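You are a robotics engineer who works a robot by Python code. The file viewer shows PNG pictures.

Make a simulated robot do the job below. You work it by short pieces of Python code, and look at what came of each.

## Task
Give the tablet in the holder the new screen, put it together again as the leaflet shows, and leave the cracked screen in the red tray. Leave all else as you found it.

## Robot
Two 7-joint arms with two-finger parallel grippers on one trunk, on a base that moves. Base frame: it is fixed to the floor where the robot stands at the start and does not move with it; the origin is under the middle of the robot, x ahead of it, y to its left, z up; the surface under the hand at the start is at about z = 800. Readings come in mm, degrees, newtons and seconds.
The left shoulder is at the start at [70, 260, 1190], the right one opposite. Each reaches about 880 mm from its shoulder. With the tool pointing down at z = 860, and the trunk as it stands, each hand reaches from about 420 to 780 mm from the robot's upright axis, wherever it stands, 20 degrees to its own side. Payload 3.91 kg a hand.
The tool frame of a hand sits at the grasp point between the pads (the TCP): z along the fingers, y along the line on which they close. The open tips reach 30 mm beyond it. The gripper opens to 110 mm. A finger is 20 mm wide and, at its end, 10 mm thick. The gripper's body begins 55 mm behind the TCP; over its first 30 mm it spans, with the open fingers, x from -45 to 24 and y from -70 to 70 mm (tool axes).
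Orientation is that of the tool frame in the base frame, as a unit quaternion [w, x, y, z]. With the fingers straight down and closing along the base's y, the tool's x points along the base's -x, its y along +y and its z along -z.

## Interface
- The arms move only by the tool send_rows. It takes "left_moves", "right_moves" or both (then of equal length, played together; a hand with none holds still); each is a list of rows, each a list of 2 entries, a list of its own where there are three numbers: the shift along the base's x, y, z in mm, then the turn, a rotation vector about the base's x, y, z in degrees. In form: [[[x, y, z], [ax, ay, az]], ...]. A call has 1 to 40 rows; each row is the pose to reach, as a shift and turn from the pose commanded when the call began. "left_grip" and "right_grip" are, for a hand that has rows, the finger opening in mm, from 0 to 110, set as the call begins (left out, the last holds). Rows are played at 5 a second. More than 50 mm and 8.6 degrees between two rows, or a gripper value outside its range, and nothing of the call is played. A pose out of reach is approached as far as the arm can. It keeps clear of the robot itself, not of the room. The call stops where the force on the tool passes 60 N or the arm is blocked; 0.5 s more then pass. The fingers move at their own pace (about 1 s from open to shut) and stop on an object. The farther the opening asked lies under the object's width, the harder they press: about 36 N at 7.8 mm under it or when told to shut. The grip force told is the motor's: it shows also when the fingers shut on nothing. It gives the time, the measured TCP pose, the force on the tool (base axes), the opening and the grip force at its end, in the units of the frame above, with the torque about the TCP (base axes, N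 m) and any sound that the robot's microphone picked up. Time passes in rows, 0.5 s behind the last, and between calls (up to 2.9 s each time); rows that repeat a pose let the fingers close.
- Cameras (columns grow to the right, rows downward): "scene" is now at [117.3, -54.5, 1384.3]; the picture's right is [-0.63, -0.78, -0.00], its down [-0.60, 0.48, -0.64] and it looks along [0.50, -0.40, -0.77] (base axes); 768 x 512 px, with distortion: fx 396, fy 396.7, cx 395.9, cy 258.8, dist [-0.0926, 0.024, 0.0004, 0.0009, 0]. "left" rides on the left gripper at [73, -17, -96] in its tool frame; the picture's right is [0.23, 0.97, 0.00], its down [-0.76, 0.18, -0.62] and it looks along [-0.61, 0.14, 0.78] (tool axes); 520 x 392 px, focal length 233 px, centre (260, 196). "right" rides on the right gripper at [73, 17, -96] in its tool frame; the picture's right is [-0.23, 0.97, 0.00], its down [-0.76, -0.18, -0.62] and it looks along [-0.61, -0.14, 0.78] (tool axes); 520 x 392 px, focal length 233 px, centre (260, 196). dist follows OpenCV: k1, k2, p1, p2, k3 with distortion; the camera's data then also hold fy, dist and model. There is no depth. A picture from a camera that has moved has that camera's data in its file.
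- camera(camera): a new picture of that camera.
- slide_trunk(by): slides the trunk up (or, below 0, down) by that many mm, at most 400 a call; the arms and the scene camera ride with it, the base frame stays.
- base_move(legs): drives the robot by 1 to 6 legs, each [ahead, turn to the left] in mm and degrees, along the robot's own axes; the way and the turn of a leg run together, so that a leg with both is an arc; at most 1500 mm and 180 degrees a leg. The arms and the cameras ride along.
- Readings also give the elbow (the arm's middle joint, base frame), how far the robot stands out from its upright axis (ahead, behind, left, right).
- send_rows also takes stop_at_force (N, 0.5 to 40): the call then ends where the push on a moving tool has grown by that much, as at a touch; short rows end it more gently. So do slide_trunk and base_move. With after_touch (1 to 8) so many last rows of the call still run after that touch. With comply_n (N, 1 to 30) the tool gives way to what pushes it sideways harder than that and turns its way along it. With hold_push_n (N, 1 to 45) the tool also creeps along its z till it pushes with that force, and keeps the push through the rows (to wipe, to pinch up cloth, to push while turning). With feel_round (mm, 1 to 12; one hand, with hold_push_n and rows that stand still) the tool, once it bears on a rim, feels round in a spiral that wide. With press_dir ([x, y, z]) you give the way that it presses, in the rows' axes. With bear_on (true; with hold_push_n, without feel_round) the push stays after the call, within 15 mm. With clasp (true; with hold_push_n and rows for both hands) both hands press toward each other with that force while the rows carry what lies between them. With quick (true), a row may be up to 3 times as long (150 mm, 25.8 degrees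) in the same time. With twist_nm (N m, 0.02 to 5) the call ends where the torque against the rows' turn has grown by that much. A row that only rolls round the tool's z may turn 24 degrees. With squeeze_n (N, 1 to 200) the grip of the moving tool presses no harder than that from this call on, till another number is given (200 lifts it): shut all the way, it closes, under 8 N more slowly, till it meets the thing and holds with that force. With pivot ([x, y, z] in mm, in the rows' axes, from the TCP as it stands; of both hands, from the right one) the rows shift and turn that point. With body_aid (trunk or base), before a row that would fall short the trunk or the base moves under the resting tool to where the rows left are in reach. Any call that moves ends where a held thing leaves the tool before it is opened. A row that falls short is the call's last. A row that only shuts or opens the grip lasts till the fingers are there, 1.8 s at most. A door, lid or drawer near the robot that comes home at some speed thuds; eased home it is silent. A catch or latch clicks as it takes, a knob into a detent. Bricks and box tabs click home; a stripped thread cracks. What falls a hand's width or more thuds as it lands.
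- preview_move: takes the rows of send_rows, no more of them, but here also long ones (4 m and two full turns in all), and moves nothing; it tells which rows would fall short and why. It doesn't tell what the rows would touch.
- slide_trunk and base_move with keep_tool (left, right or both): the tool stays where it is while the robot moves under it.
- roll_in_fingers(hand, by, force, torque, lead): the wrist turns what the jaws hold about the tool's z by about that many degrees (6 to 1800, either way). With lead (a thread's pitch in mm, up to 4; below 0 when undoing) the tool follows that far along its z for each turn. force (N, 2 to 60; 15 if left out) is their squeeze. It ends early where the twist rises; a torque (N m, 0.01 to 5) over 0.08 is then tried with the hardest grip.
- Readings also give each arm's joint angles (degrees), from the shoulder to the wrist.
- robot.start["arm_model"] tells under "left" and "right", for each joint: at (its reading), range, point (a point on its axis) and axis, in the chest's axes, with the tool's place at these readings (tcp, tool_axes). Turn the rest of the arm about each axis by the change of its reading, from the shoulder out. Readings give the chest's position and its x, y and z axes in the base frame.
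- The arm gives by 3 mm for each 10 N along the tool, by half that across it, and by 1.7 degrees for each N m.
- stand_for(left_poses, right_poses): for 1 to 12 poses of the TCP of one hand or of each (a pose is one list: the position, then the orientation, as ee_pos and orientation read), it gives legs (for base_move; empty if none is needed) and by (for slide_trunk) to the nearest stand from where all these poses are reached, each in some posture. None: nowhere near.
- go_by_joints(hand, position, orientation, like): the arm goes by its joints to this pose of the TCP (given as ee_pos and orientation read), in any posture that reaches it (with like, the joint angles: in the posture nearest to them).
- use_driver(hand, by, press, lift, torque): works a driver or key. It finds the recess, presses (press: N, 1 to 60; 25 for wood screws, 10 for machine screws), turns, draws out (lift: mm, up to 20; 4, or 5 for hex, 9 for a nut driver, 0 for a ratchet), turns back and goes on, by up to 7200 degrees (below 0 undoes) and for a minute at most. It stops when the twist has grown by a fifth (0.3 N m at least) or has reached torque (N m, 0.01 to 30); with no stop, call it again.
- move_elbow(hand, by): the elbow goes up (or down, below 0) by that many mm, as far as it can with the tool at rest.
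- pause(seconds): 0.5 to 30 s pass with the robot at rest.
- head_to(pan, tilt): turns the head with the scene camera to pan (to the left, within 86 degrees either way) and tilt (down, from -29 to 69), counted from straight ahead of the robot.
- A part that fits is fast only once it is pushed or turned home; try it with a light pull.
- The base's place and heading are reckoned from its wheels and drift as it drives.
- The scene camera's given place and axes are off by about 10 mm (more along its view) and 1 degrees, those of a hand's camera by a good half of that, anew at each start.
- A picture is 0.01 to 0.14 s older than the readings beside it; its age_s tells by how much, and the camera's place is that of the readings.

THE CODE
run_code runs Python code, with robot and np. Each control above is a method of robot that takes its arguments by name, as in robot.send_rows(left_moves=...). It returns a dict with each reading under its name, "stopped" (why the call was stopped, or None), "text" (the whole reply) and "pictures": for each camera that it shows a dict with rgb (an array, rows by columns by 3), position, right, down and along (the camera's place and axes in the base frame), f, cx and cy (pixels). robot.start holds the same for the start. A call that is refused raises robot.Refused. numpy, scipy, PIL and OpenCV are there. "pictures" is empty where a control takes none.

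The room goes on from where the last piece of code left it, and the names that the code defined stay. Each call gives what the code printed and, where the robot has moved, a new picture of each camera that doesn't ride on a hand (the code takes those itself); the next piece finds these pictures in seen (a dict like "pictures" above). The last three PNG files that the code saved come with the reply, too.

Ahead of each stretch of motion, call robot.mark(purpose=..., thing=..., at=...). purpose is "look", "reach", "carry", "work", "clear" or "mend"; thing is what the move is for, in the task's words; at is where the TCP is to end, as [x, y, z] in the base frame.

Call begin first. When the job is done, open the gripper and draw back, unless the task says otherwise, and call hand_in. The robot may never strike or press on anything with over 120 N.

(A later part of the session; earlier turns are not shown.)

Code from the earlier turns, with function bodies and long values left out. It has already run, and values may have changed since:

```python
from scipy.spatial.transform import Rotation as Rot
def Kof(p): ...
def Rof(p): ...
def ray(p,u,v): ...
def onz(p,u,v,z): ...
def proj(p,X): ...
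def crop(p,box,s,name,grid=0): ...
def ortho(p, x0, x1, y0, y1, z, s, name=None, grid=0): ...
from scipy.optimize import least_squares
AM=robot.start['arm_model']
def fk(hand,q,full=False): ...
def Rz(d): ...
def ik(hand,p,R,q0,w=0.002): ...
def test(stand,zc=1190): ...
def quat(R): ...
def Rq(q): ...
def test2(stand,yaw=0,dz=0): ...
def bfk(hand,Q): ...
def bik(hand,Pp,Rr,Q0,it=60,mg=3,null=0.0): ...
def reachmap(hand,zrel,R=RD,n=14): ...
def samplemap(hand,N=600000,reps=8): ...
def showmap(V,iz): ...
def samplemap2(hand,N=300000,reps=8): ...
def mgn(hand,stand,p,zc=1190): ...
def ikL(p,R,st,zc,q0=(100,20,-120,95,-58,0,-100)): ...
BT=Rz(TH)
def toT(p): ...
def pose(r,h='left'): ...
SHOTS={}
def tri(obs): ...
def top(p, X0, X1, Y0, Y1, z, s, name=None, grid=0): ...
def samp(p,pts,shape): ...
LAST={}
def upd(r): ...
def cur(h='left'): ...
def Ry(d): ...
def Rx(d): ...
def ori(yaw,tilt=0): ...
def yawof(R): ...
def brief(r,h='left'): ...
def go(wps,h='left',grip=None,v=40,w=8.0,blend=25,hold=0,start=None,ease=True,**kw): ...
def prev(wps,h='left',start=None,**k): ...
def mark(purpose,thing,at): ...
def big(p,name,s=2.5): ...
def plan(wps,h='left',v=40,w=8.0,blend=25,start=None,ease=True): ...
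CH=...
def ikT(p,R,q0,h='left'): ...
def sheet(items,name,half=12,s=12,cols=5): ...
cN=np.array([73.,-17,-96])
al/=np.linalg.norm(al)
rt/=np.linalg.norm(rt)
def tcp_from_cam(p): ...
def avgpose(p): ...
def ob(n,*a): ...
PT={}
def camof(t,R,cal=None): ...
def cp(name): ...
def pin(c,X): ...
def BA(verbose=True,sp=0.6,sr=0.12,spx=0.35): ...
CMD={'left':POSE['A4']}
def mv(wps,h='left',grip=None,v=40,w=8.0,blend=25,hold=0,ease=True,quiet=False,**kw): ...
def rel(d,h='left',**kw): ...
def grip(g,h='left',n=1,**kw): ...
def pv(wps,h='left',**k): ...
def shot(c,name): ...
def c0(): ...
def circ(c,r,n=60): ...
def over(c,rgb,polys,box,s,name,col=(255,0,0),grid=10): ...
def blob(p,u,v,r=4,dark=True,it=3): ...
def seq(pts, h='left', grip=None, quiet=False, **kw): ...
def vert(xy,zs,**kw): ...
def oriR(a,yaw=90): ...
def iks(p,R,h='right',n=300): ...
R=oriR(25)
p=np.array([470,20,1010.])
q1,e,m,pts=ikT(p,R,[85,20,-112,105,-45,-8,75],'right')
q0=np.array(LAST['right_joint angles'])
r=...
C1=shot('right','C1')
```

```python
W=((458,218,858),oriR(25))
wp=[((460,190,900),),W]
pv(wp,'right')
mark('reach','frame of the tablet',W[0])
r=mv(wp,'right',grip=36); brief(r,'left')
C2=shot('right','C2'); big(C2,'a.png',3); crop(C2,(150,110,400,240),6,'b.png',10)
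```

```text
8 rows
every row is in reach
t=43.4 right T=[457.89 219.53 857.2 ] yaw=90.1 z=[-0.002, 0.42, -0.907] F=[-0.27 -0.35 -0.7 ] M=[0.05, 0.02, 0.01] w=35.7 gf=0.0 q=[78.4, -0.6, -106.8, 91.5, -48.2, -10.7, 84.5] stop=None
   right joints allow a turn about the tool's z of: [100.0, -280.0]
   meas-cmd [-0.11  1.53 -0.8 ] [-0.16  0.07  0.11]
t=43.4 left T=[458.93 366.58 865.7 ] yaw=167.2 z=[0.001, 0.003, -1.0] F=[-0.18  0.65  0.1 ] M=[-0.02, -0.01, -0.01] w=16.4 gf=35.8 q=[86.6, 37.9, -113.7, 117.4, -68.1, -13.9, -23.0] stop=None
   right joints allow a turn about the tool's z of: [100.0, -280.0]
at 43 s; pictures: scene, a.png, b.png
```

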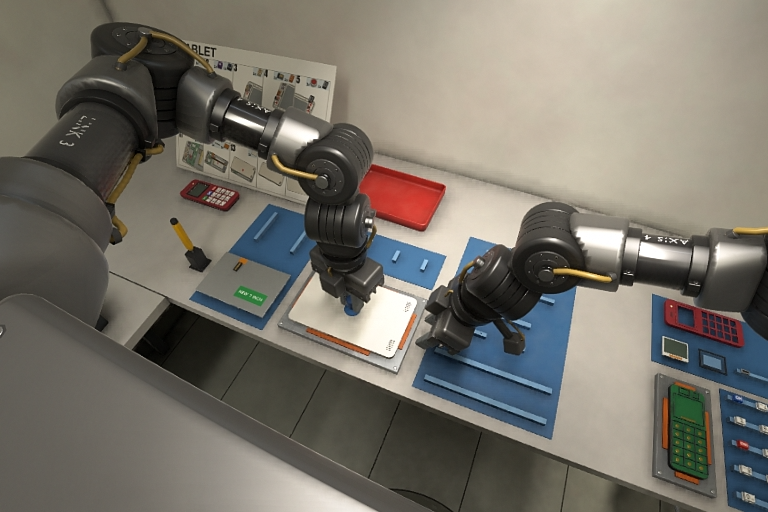

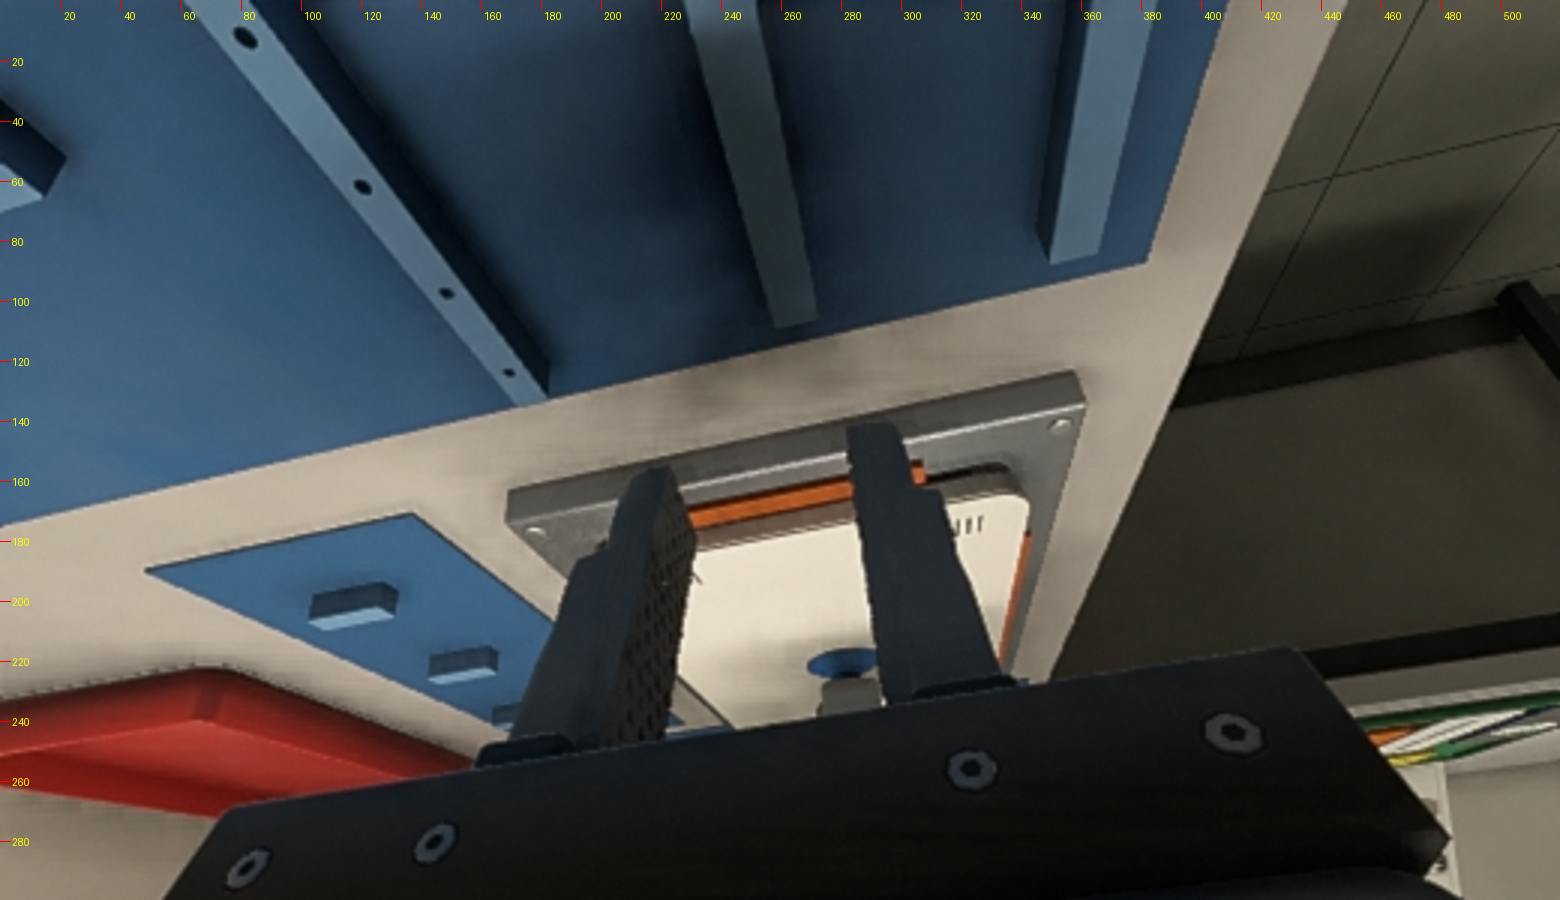

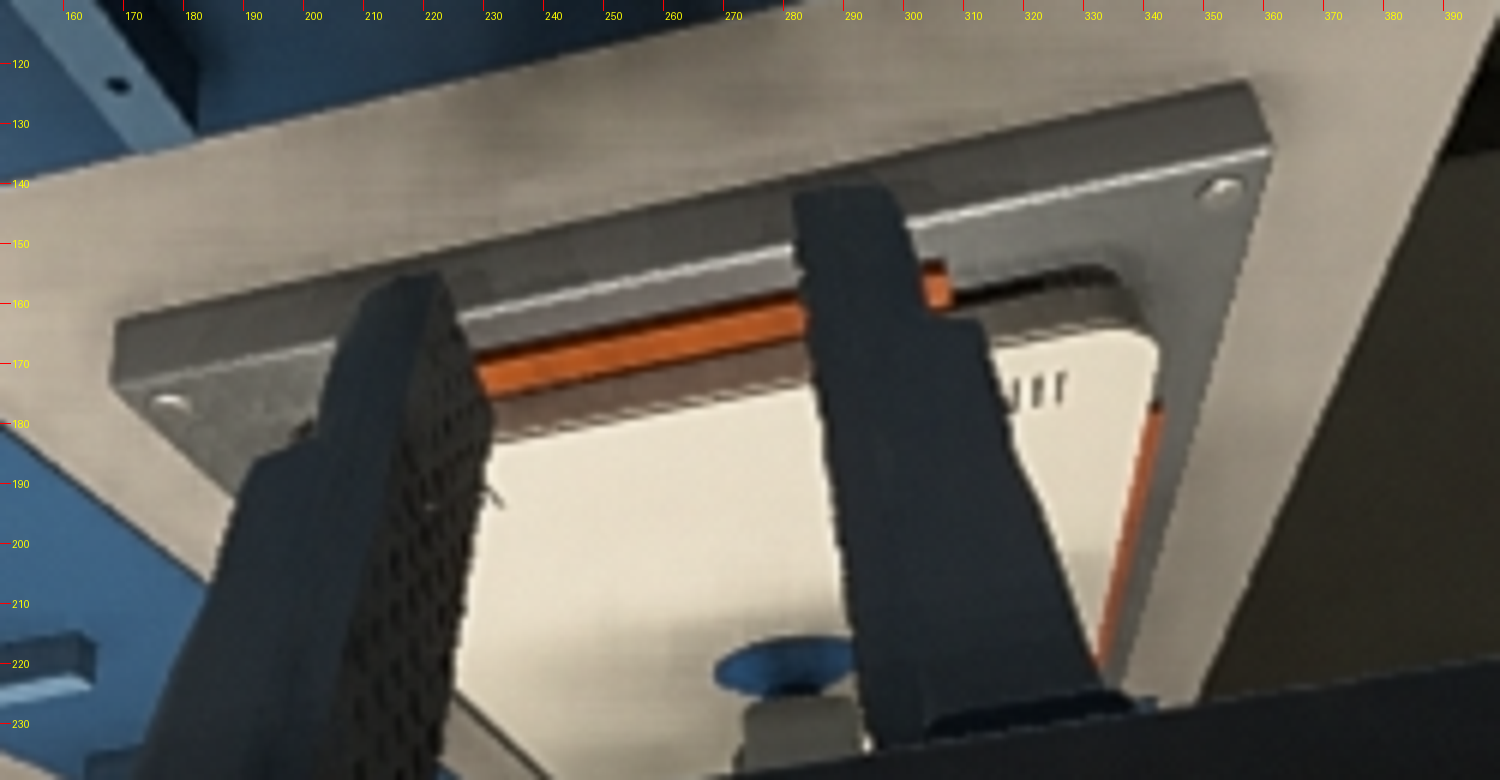

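```python
def avgshot(c,name,n=6):
    p=shot(c,name); a=[p['rgb'].astype(float)]+[robot.camera(camera=c)['pictures'][c]['rgb'].astype(float) for _ in range(n-1)]
    p['rgb']=np.clip(np.mean(a,0)+0.5,0,255).astype('u1'); return p
C2=avgshot('right','C2')
crop(C2,(270,135,365,200),16,'a.png',5)
it=[(C2,177.6,176.6,'hFR'),(C2,353,141,'hNR'),(C2,169.2,123.5,'h1'),(C2,148.4,97.2,'h2'),(C2,120.6,61.8,'h3'),(C2,81.4,12.2,'h4'),(C2,381.6,86.6,'bmNL'),(C2,281.5,141.5,'tip'),(C2,222.5,154.8,'tip'),(C2,231.6,179.3,'tip'),
(C1,245.5,156,'hFR'),(C1,321.5,141.5,'hNR'),(C1,329.5,121.6,'bmNL'),(C1,344.5,128.5,'tip'),(C1,168.8,166.2,'tip'),(C1,181.7,189.5,'tip'),(C1,229,210.8,'smFR'),(C1,243.5,228,'smFL'),(C1,275,202.5,'lens'),(C1,138.8,162.3,'bmFL')]
sheet(it,'b.png')
```

```text
at 43 s; pictures: a.png, b.png
```

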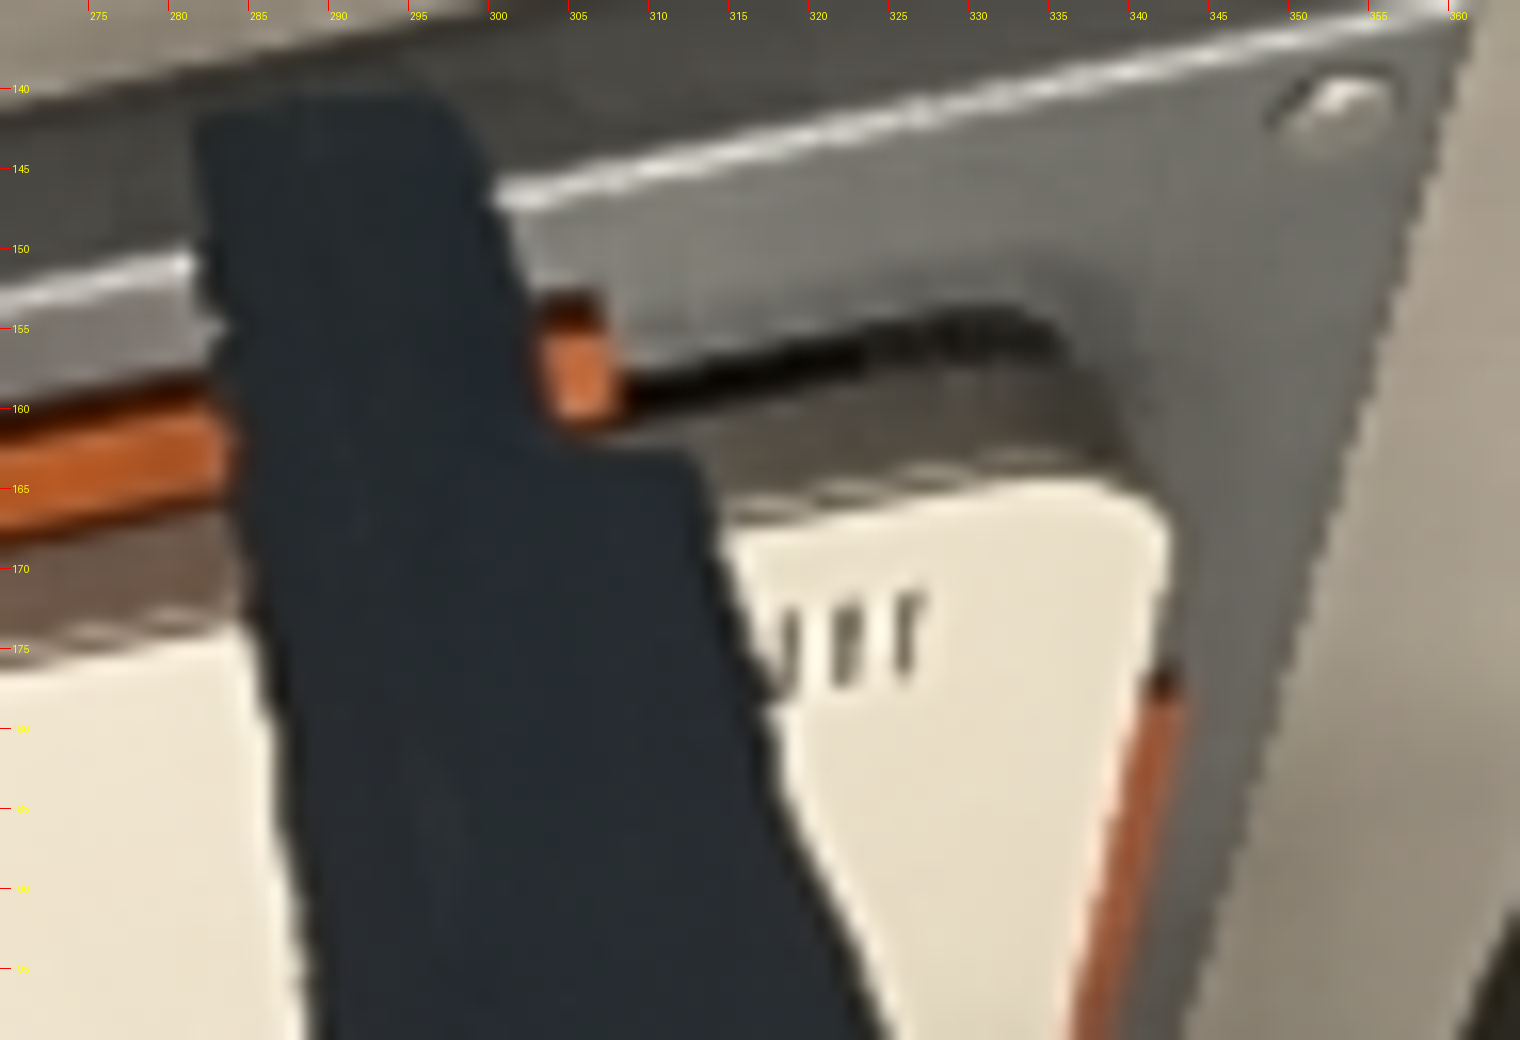

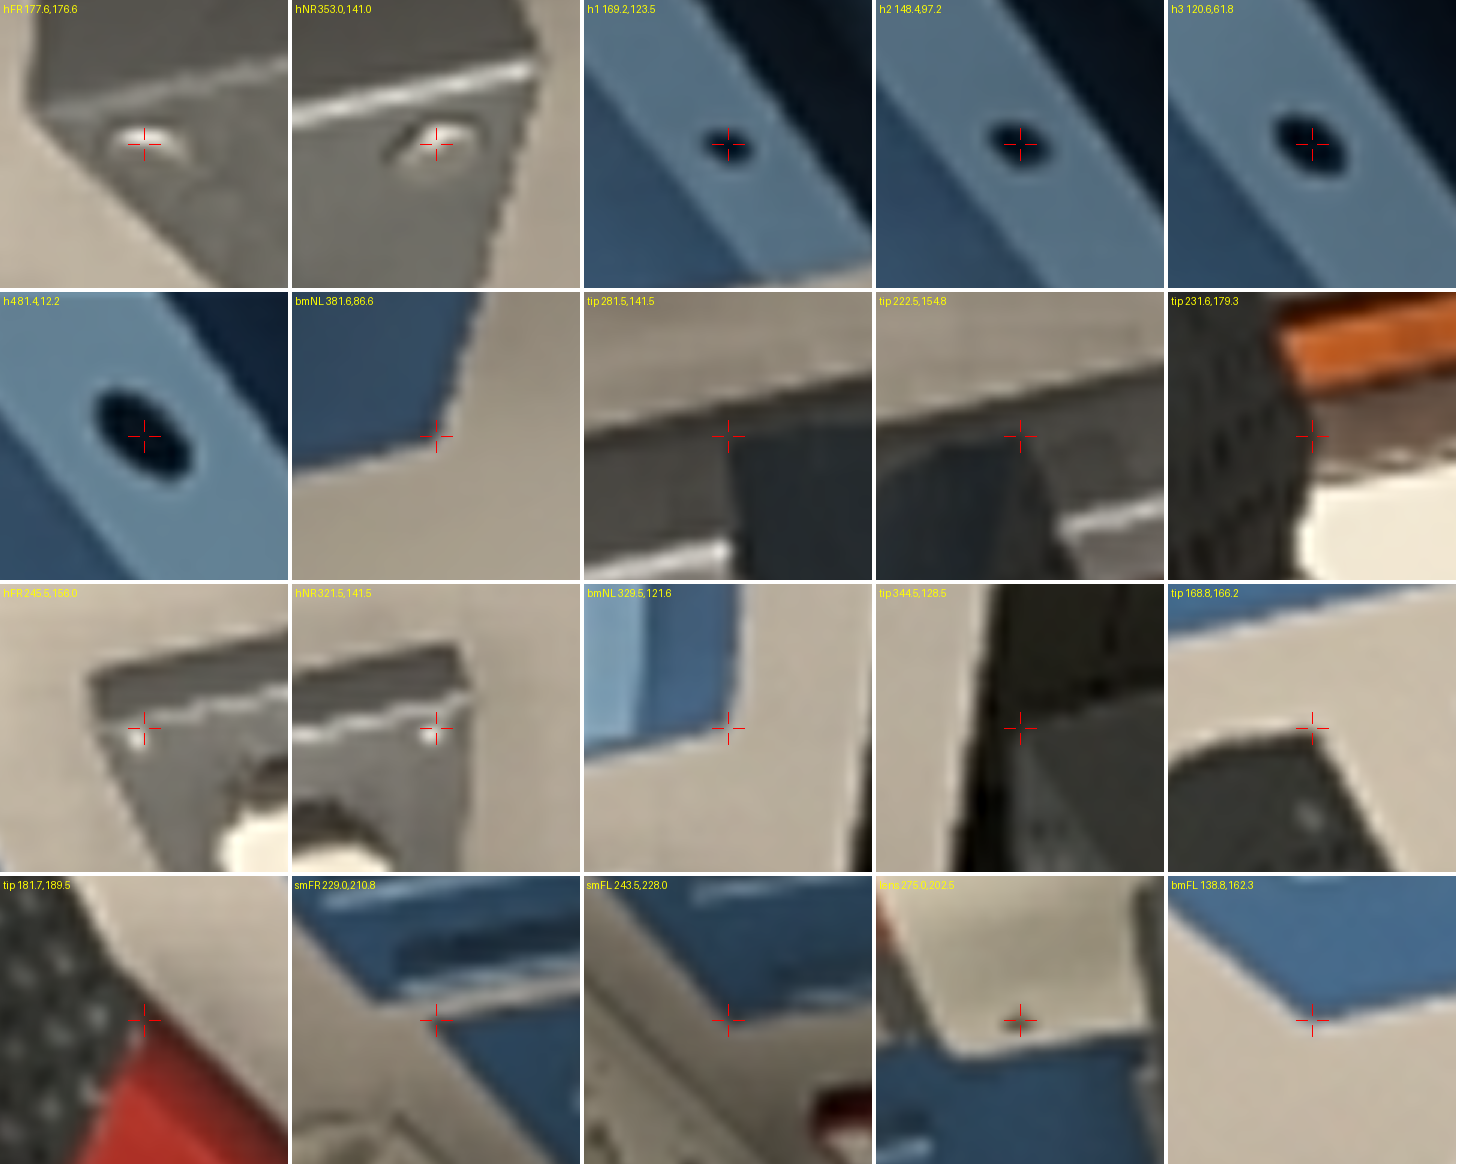

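```python
cNR=cN*[1,-1,1]; alr=al*[1,-1,1]; rtr=rt*[-1,1,1]; rtr=rtr-alr*(rtr@alr); rtr/=np.linalg.norm(rtr); CNR=np.array([rtr,np.cross(alr,rtr),alr])
CALR=dict(dc=np.zeros(3),dr=np.zeros(3))
def camR(t,R,cal=None):
    cal=cal or CALR; A=Rot.from_rotvec(cal['dr']).as_matrix()@CNR@R.T
    return dict(position=t+R@(cNR+cal['dc']),right=A[0],down=A[1],along=A[2],f=233.4,cx=259.5,cy=195.5)
OR={'C2':dict(hFR=(177.8,177),hNR=(352.8,141.6),h1=(169.2,123.7),h2=(148.4,97.2),bmNL=(382,87.1)),
    'C1':dict(hFR=(245,156.8),hNR=(321,142),bmNL=(329.8,121.8),smFR=(228.9,211),smFL=(243.6,228.3),lens=(274.9,202.7))}
TR=[(1,1,35.7,281.3,141.5),(1,-1,35.7,222.6,154.8),(-1,-1,35.7,231.9,178.8),(1,1,110,343.8,128.8),(1,-1,110,168.8,166.3)]
def fR(x):
    cal=dict(dc=x[:3],dr=np.radians(x[3:6])); e=[x[:3]/5,x[3:6]/0.6]
    for i,s_ in enumerate(OR):
        d=x[6+6*i:12+6*i]; t,R=SHOTS[s_]['cmd']; c=camR(t+d[:3],Rot.from_rotvec(np.radians(d[3:])).as_matrix()@R,cal); e.append(d/[1,1,1,.2,.2,.2])
        for n,uv in OR[s_].items(): e.append((pin(c,PT[n])-uv)/0.5)
    c=camR(np.zeros(3),np.eye(3),cal)
    for sx,sy,g,u,v in TR: e.append((pin(c,[sx*9.53,sy*(g/2+0.83),29.62])-[u,v])/0.4)
    return np.concatenate(e)
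s=least_squares(fR,np.zeros(18)); print(s.x.reshape(-1,6)); print(np.round(s.fun,1))
CALR.update(dc=s.x[:3],dr=np.radians(s.x[3:6]))
def cpr(s_,d):
    t,R=SHOTS[s_]['cmd']; c=camR(t+d[:3],Rot.from_rotvec(np.radians(d[3:])).as_matrix()@R); c['rgb']=SHOTS[s_]['rgb']; return c
c2=cpr('C2',s.x[6:12]); c1=cpr('C1',s.x[12:18])
def ony(p,u,v,y):
    r=ray(p,u,v); o=p['position']; return o+r*(y-o[1])/r[1]
a=onz(c2,330,164.7,823); print('cover edge',a)
for v in (153.8,157.4,163.2,164.7): print(v,ony(c2,330-(164.7-v)*0.3,v,a[1]))
print(onz(c2,120.6,62,810.2),onz(c2,81.3,12.2,810.2))
top(c1,340,740,-20,260,810.2,3,'a.png',20)
top(cp('B1'),360,560,230,520,823,4,'b.png',20)
```

```text
[[ 1.42  4.23 -4.8   0.4   0.36 -0.05]
 [-0.4   0.51 -1.72 -0.03  0.07 -0.05]
 [ 0.29 -0.27  0.    0.06 -0.15  0.03]]
[ 0.3  0.8 -1.   0.7  0.6 -0.1 -0.4  0.5 -1.7 -0.2  0.3 -0.3 -0.2 -0.8  1.2 -1.1  0.2  0.   0.  -0.  -1.   1.1  0.3 -0.3  0.   0.3 -0.7  0.1  0.1  0.4  0.6
 -0.8 -0.7 -0.1 -1.2  0.1  0.9  0.2  0.2  0.5 -0.4  1.4  0.1 -0.4 -0.2  0.2  0.7 -0.6 -0.3 -0.2]
cover edge [407.09 263.43 823.  ]
153.8 [407.26 263.43 812.91]
157.4 [407.2  263.43 816.3 ]
163.2 [407.11 263.43 821.64]
164.7 [407.09 263.43 823.  ]
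[501.86 162.37 810.2 ] [501.72 142.34 810.2 ]
at 43 s; pictures: a.png, b.png
```

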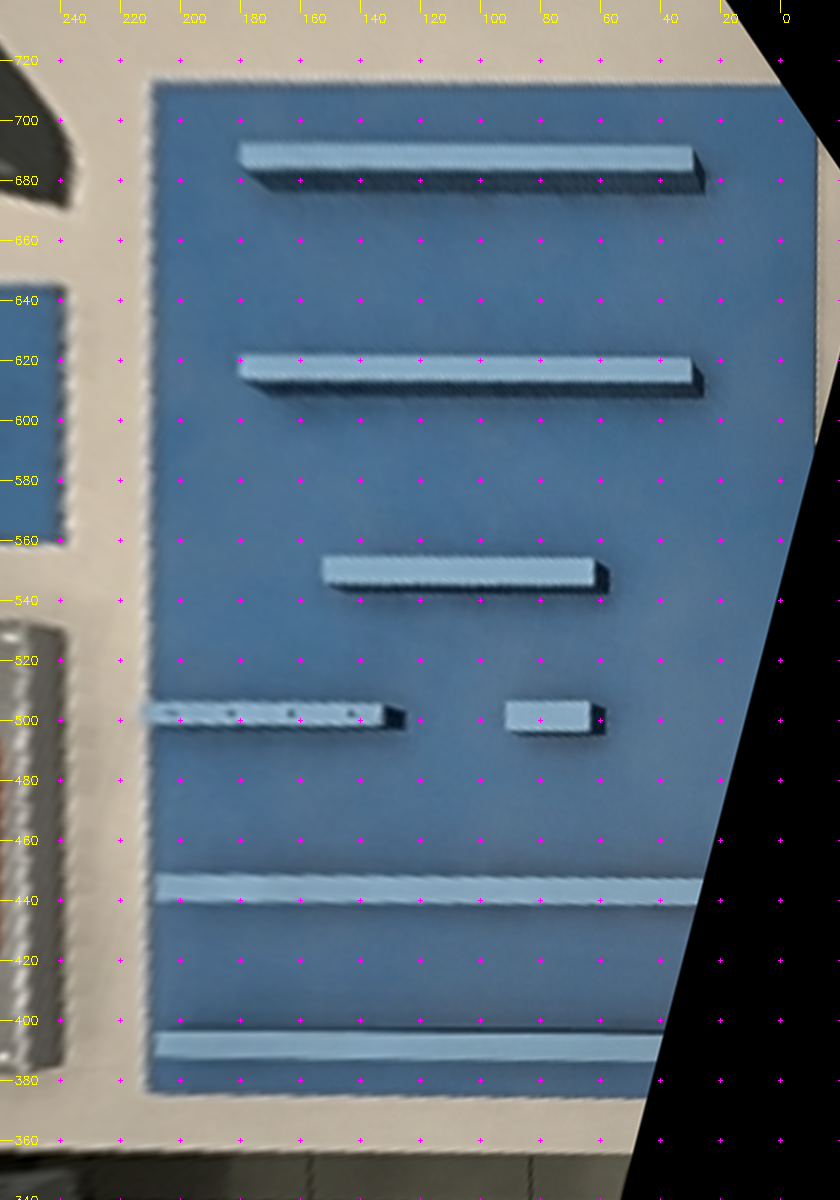

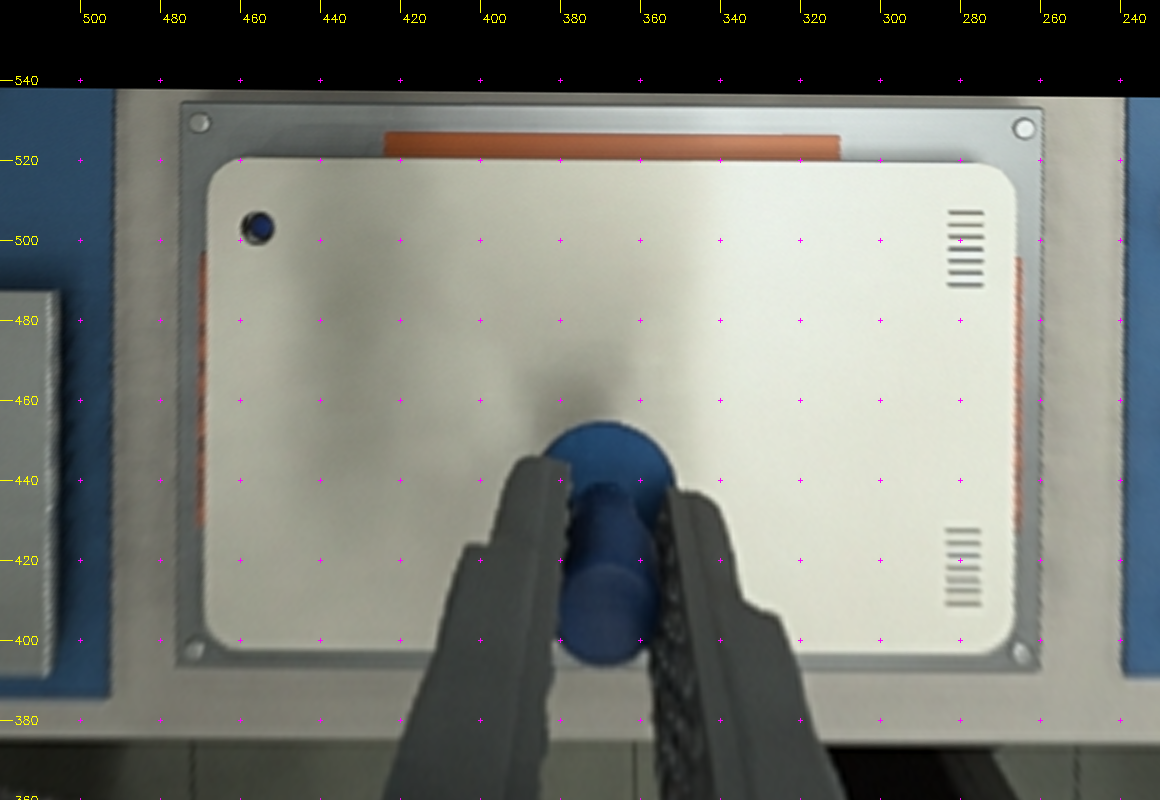

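```python
RB=Rz(-0.35)@oriR(20)
W=((458.5,243.5,844.3),RB)
wp=[((458.5,232,846),RB),W]
pv(wp,'right')
mark('reach','frame of the tablet',W[0])
r=mv(wp,'right',v=12,blend=6)
C3=avgshot('right','C3'); crop(C3,(150,110,400,240),6,'a.png',10)
B6=shot('left','B6'); crop(B6,(330,60,520,230),7,'b.png',10)
```

```text
3 rows
every row is in reach
t=44.6 right T=[458.83 242.09 844.1 ] yaw=89.8 z=[0.003, 0.346, -0.938] F=[ 0.12  0.08 -1.4 ] M=[0.01, 0.04, -0.02] w=35.7 gf=0.1 q=[78.0, -7.7, -107.9, 83.5, -52.0, -9.1, 85.9] stop=None
   right joints allow a turn about the tool's z of: [100.0, -280.0]
   meas-cmd [ 0.33 -1.41 -0.2 ] [ 0.24 -0.11  0.1 ]
B6 camTCP-cmd [ 1.35 -1.11 -2.11] [0.16 0.07 0.14]
at 45 s; pictures: scene, a.png, b.png
```

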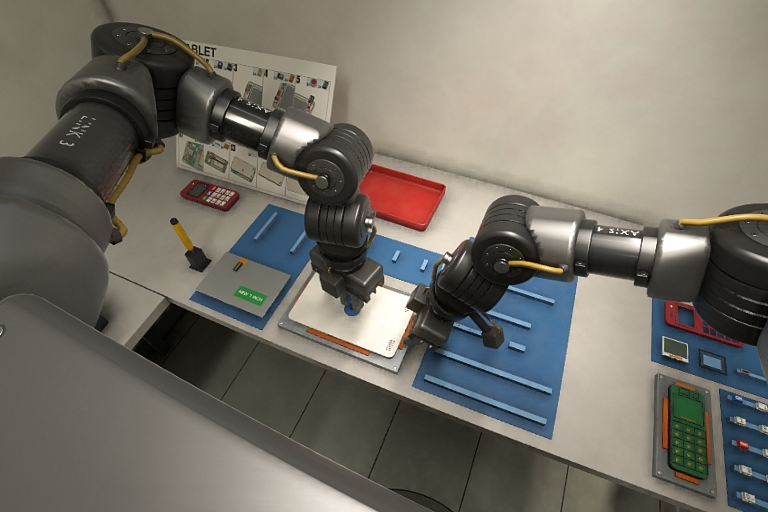

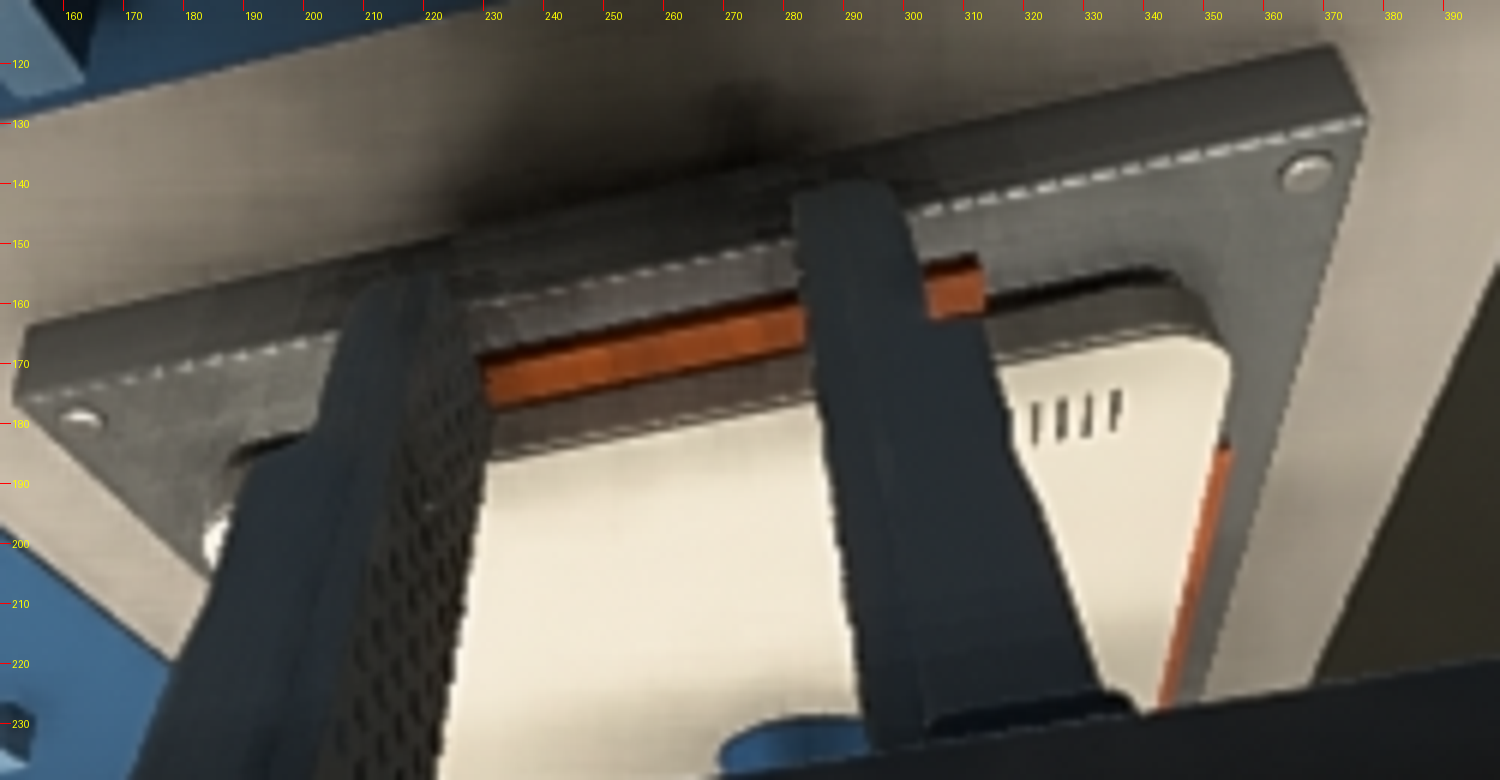

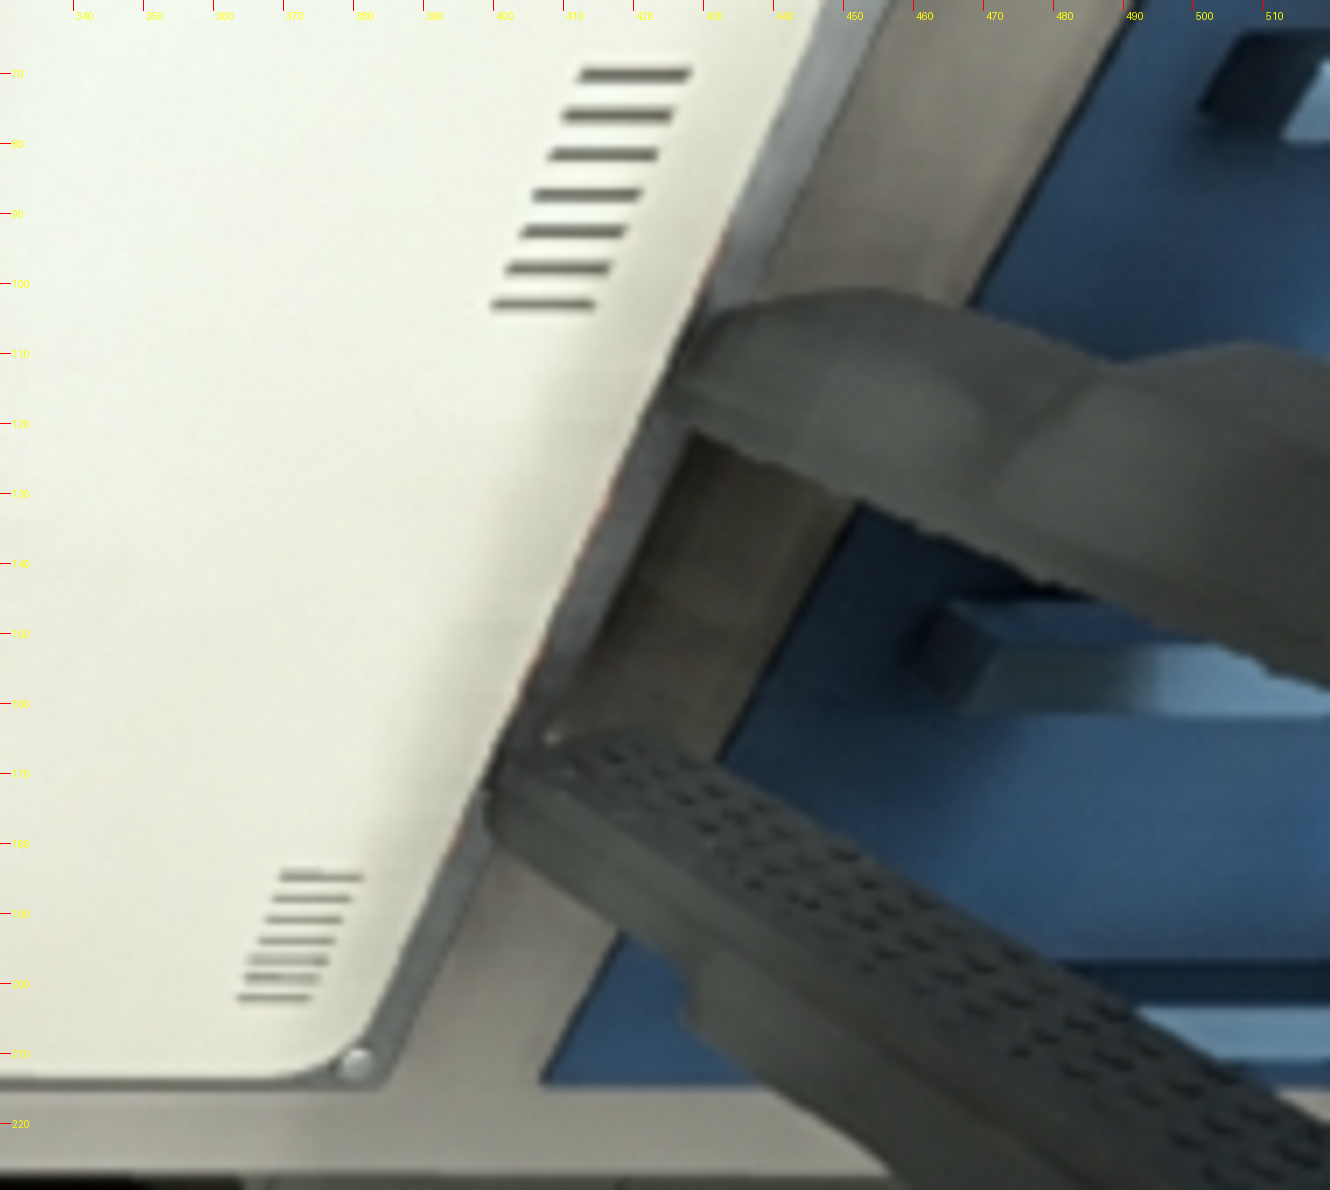

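```python
mark('work','frame of the tablet',(458.5,250.3,843))
r=seq([(458.5,245.5,844.3),(458.5,247,844.1),(458.5,248.7,843.6),(458.5,250.3,843),(458.5,250.3,843),(458.5,250.3,843)],'right'); brief(r,'left')
print([l for l in r['text'].split('\n') if 'mean' in l])
C4=avgshot('right','C4'); crop(C4,(150,110,400,240),6,'a.png',10)
```

```text
t=45.9 right T=[459.75 247.21 842.2 ] yaw=89.6 z=[-0.001, 0.337, -0.942] F=[ 0.14 -6.45  1.  ] M=[-0.18, -0.02, 0.03] w=35.7 gf=0.1 q=[77.9, -8.9, -108.0, 81.9, -52.6, -8.7, 85.9] stop=None
   right joints allow a turn about the tool's z of: [110.0, -280.0]
   meas-cmd [ 1.25 -3.09 -0.8 ] [-0.32  0.19  0.03]
t=45.9 left T=[458.85 366.7  865.7 ] yaw=167.2 z=[-0.003, 0.008, -1.0] F=[-0.24  3.41  0.3 ] M=[0.1, -0.01, 0.05] w=16.4 gf=35.7 q=[86.7, 37.8, -113.8, 117.4, -68.3, -13.9, -22.9] stop=None
   right joints allow a turn about the tool's z of: [110.0, -280.0]
['left_mean force: [2.25, 0.48, 0.37]', 'right_mean force: [-6.6, -1.35, 0.29]']
at 46 s; pictures: scene, a.png
```

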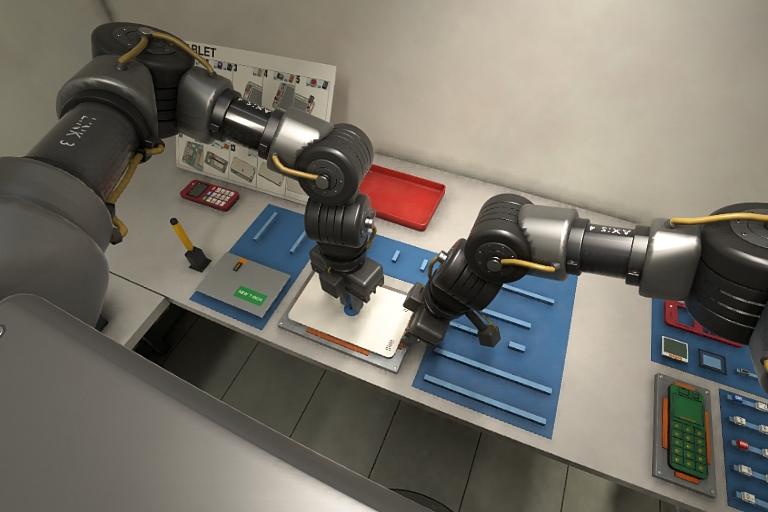

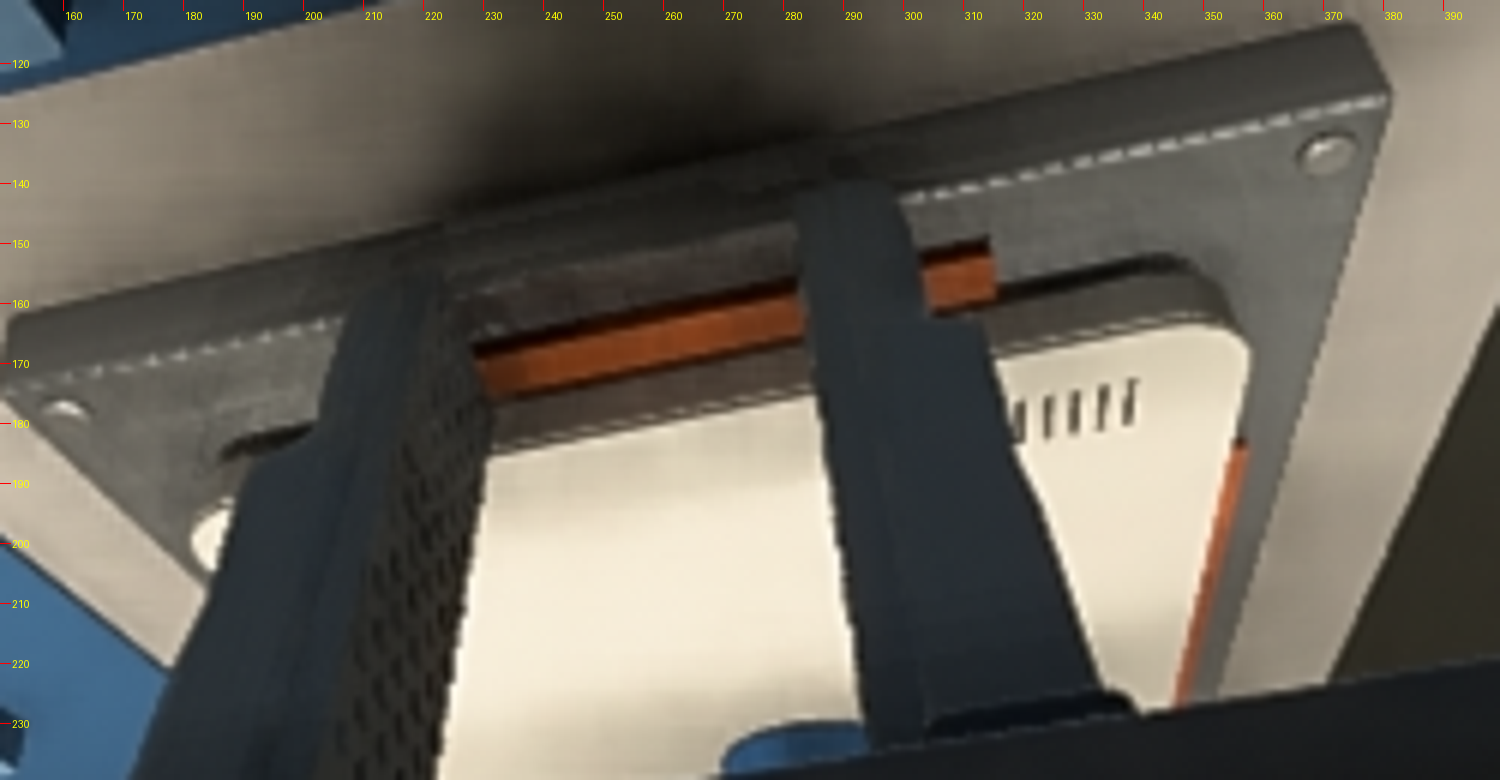

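```python
def mf(r,h='left'):
    k=h+'_mean force'; return BT.T@np.array(r[k]) if k in r else None
r=seq([(458.5,252.3,842.6),(458.5,254.5,842.2),(458.5,254.5,842.2),(458.5,254.5,842.2)],'right'); print(mf(r,'right'),mf(r))
mark('work','back cover',(458.2,368.5,872))
CC2=(458.2,368.5)
r=vert(CC2,[867.5,869,870.5,872,872,872]); print(mf(r,'right'),mf(r))
C5=shot('right','C5'); crop(C5,(150,110,400,240),6,'a.png',10)
B7=shot('left','B7'); big(B7,'b.png',2.5)
```

```text
t=46.8 right T=[459.95 247.68 842.  ] yaw=89.6 z=[0.002, 0.329, -0.944] F=[ -1.08 -14.06   3.3 ] M=[-0.38, 0.02, 0.01] w=35.7 gf=0.0 q=[77.9, -9.4, -108.0, 81.3, -53.1, -8.5, 86.0] stop=None
   right joints allow a turn about the tool's z of: [110.0, -280.0]
   meas-cmd [ 1.45 -6.82 -0.2 ] [-0.81  0.02 -0.01]
[ -0.71 -14.57   3.25] [0.61 4.13 0.07]
t=48.1 left T=[458.08 365.93 868.9 ] yaw=167.1 z=[0.001, 0.006, -1.0] F=[ 0.73  2.61 -7.5 ] M=[0.03, -0.04, -0.02] w=16.4 gf=36.2 q=[87.0, 38.1, -113.6, 117.8, -68.5, -13.7, -22.8] stop=None
   left joints allow a turn about the tool's z of: [150.0, -190.0]
   meas-cmd [-0.12 -2.57 -3.1 ] [ 0.32 -0.07  0.08]
[ -1.3  -13.32   3.95] [ 0.41  2.52 -7.88]
B7 camTCP-cmd [ 1.57 -0.14 -5.03] [0.3  0.05 0.11]
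at 48 s; pictures: scene, a.png, b.png
```

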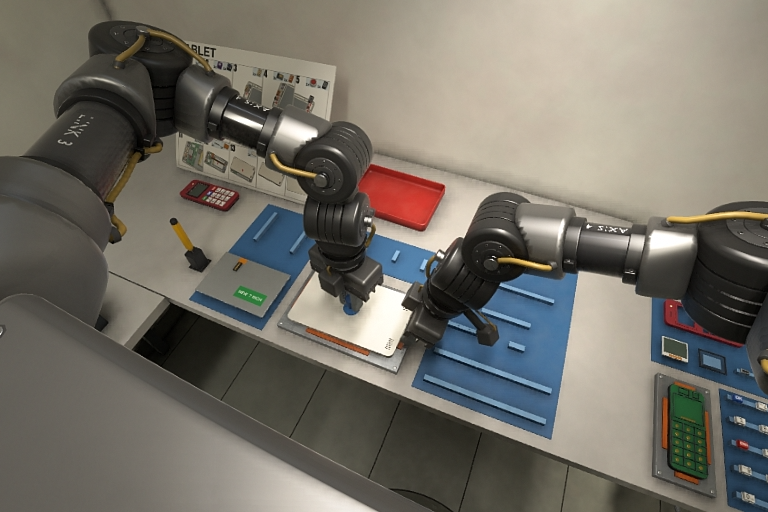

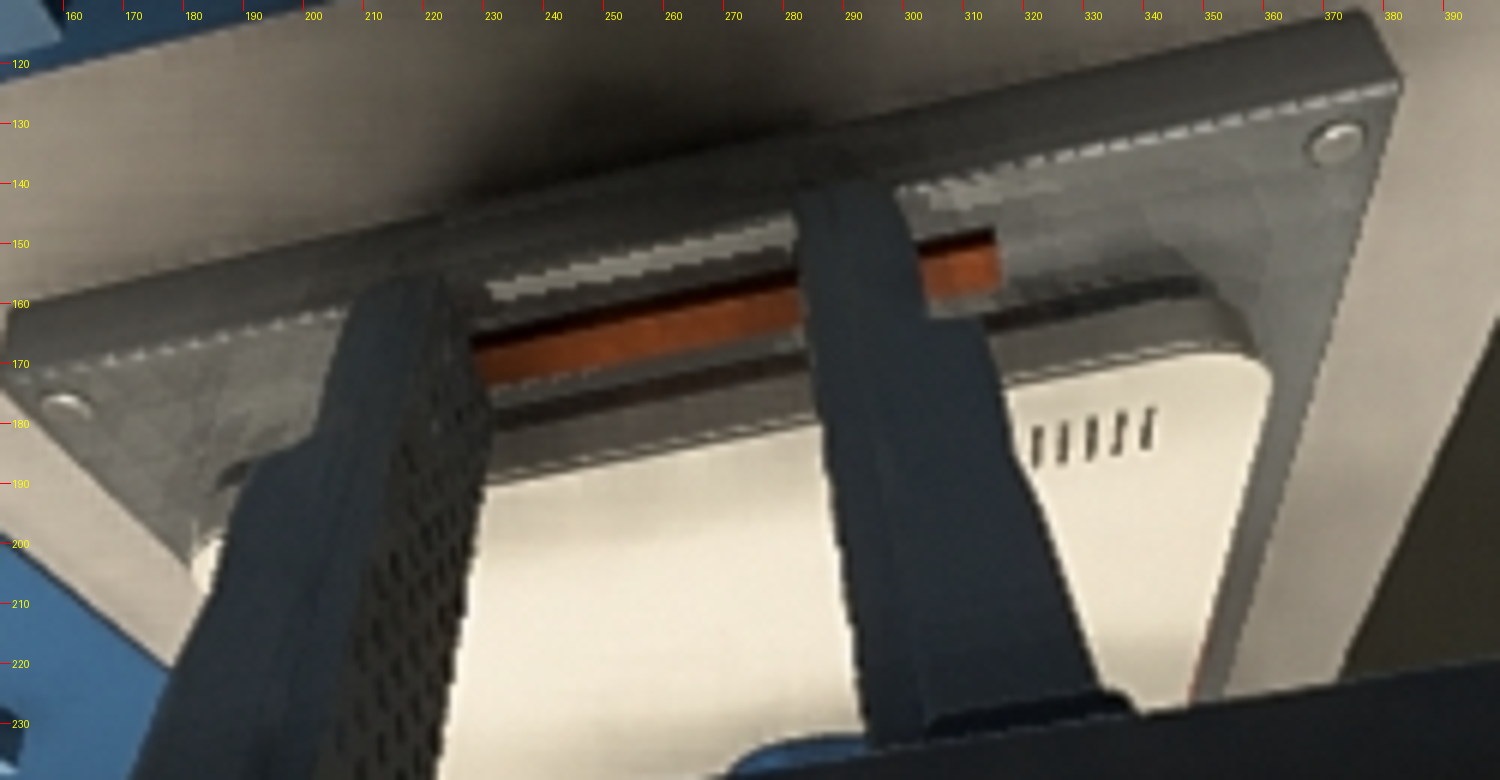

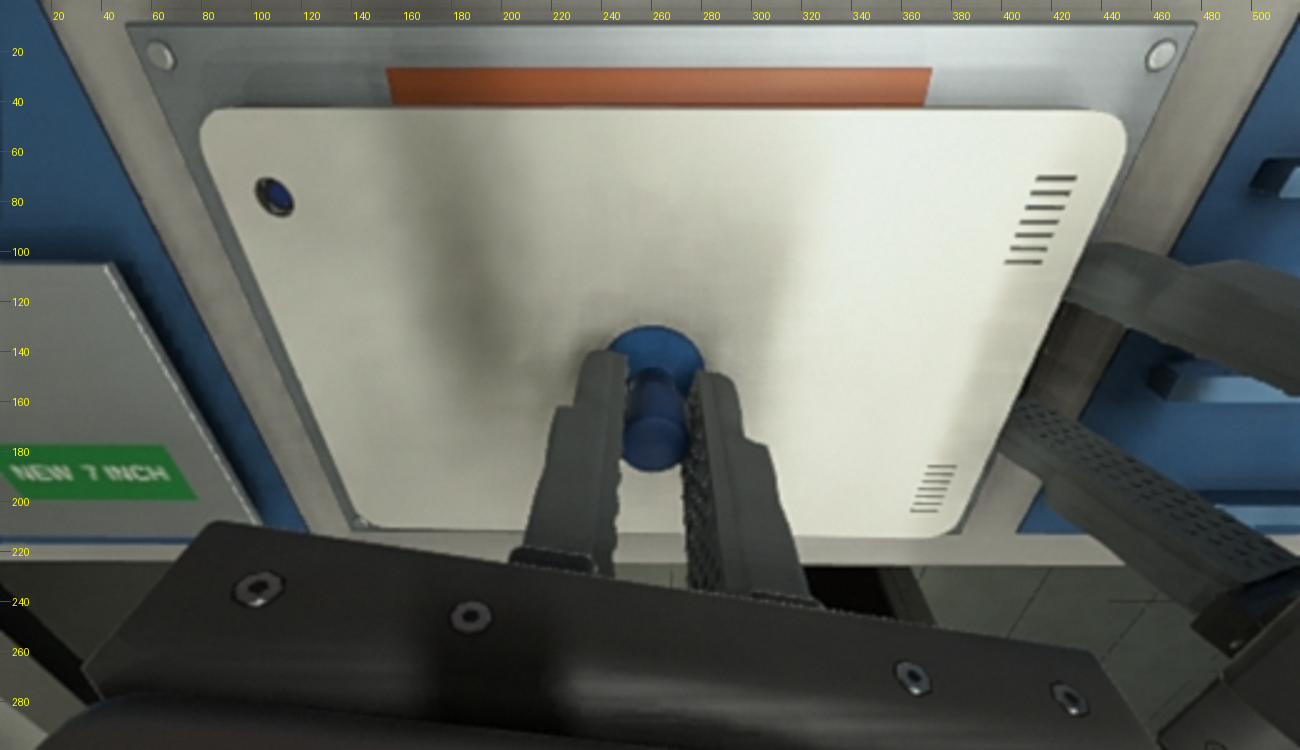

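```python
def both(L,Rr,gl=None,gr=None,**kw):
    a={}
    for h,pts in (('left',L),('right',Rr)):
        p0,R0_=CMD[h]; rows=[]; Rl=R0_
        for x in pts:
            if len(x)==2: p,Rl=np.array(x[0],float),x[1]
            else: p=np.array(x,float)
            rows.append([[float(y) for y in BT@(p-p0)],[float(y) for y in BT@np.degrees(Rot.from_matrix(Rl@R0_.T).as_rotvec())]])
        a[h+'_moves']=rows; CMD[h]=(p,Rl)
    if gl is not None: a['left_grip']=gl
    if gr is not None: a['right_grip']=gr
    r=upd(robot.send_rows(**a,**kw))
    if r['stopped']:
        for h in CMD: CMD[h]=(pose(r,h)[0],CMD[h][1])
        print('(cmd reset)')
    brief(r,'left'); brief(r,'right'); print('mean L',mf(r),'R',mf(r,'right')); return r
mark('mend','frame of the tablet',(458.5,246,844))
CC2=(458.2,368.8)
r=both([(*CC2,z) for z in (872,871.5,869,867,866.2,866.2,866.2)],[(458.5,y,z) for y,z in ((250,843),(246,844),(245.5,844.3),(245.5,844.3),(245.5,844.3),(245.5,844.3),(245.5,844.3))])
C6=shot('right','C6'); crop(C6,(150,110,400,240),6,'a.png',10)
```

```text
t=49.6 left T=[458.44 368.21 866.1 ] yaw=167.1 z=[0.0, 0.0, -1.0] F=[-0.45 -1.24  2.2 ] M=[-0.07, 0.06, 0.0] w=16.4 gf=36.3 q=[86.5, 38.1, -113.5, 117.4, -68.1, -13.9, -23.3] stop=None
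   left joints allow a turn about the tool's z of: [150.0, -190.0]
   right joints allow a turn about the tool's z of: [100.0, -280.0]
t=49.6 right T=[459.18 244.87 845.5 ] yaw=89.6 z=[0.001, 0.342, -0.94] F=[ 0.33 -0.88 -1.  ] M=[-0.04, 0.02, 0.03] w=35.7 gf=0.1 q=[77.8, -8.2, -107.7, 82.8, -52.4, -9.0, 85.8] stop=None
   left joints allow a turn about the tool's z of: [150.0, -190.0]
   right joints allow a turn about the tool's z of: [100.0, -280.0]
mean L [ 0.24 -1.93  2.19] R [-0.38 -0.51 -0.05]
at 50 s; pictures: scene, a.png
```

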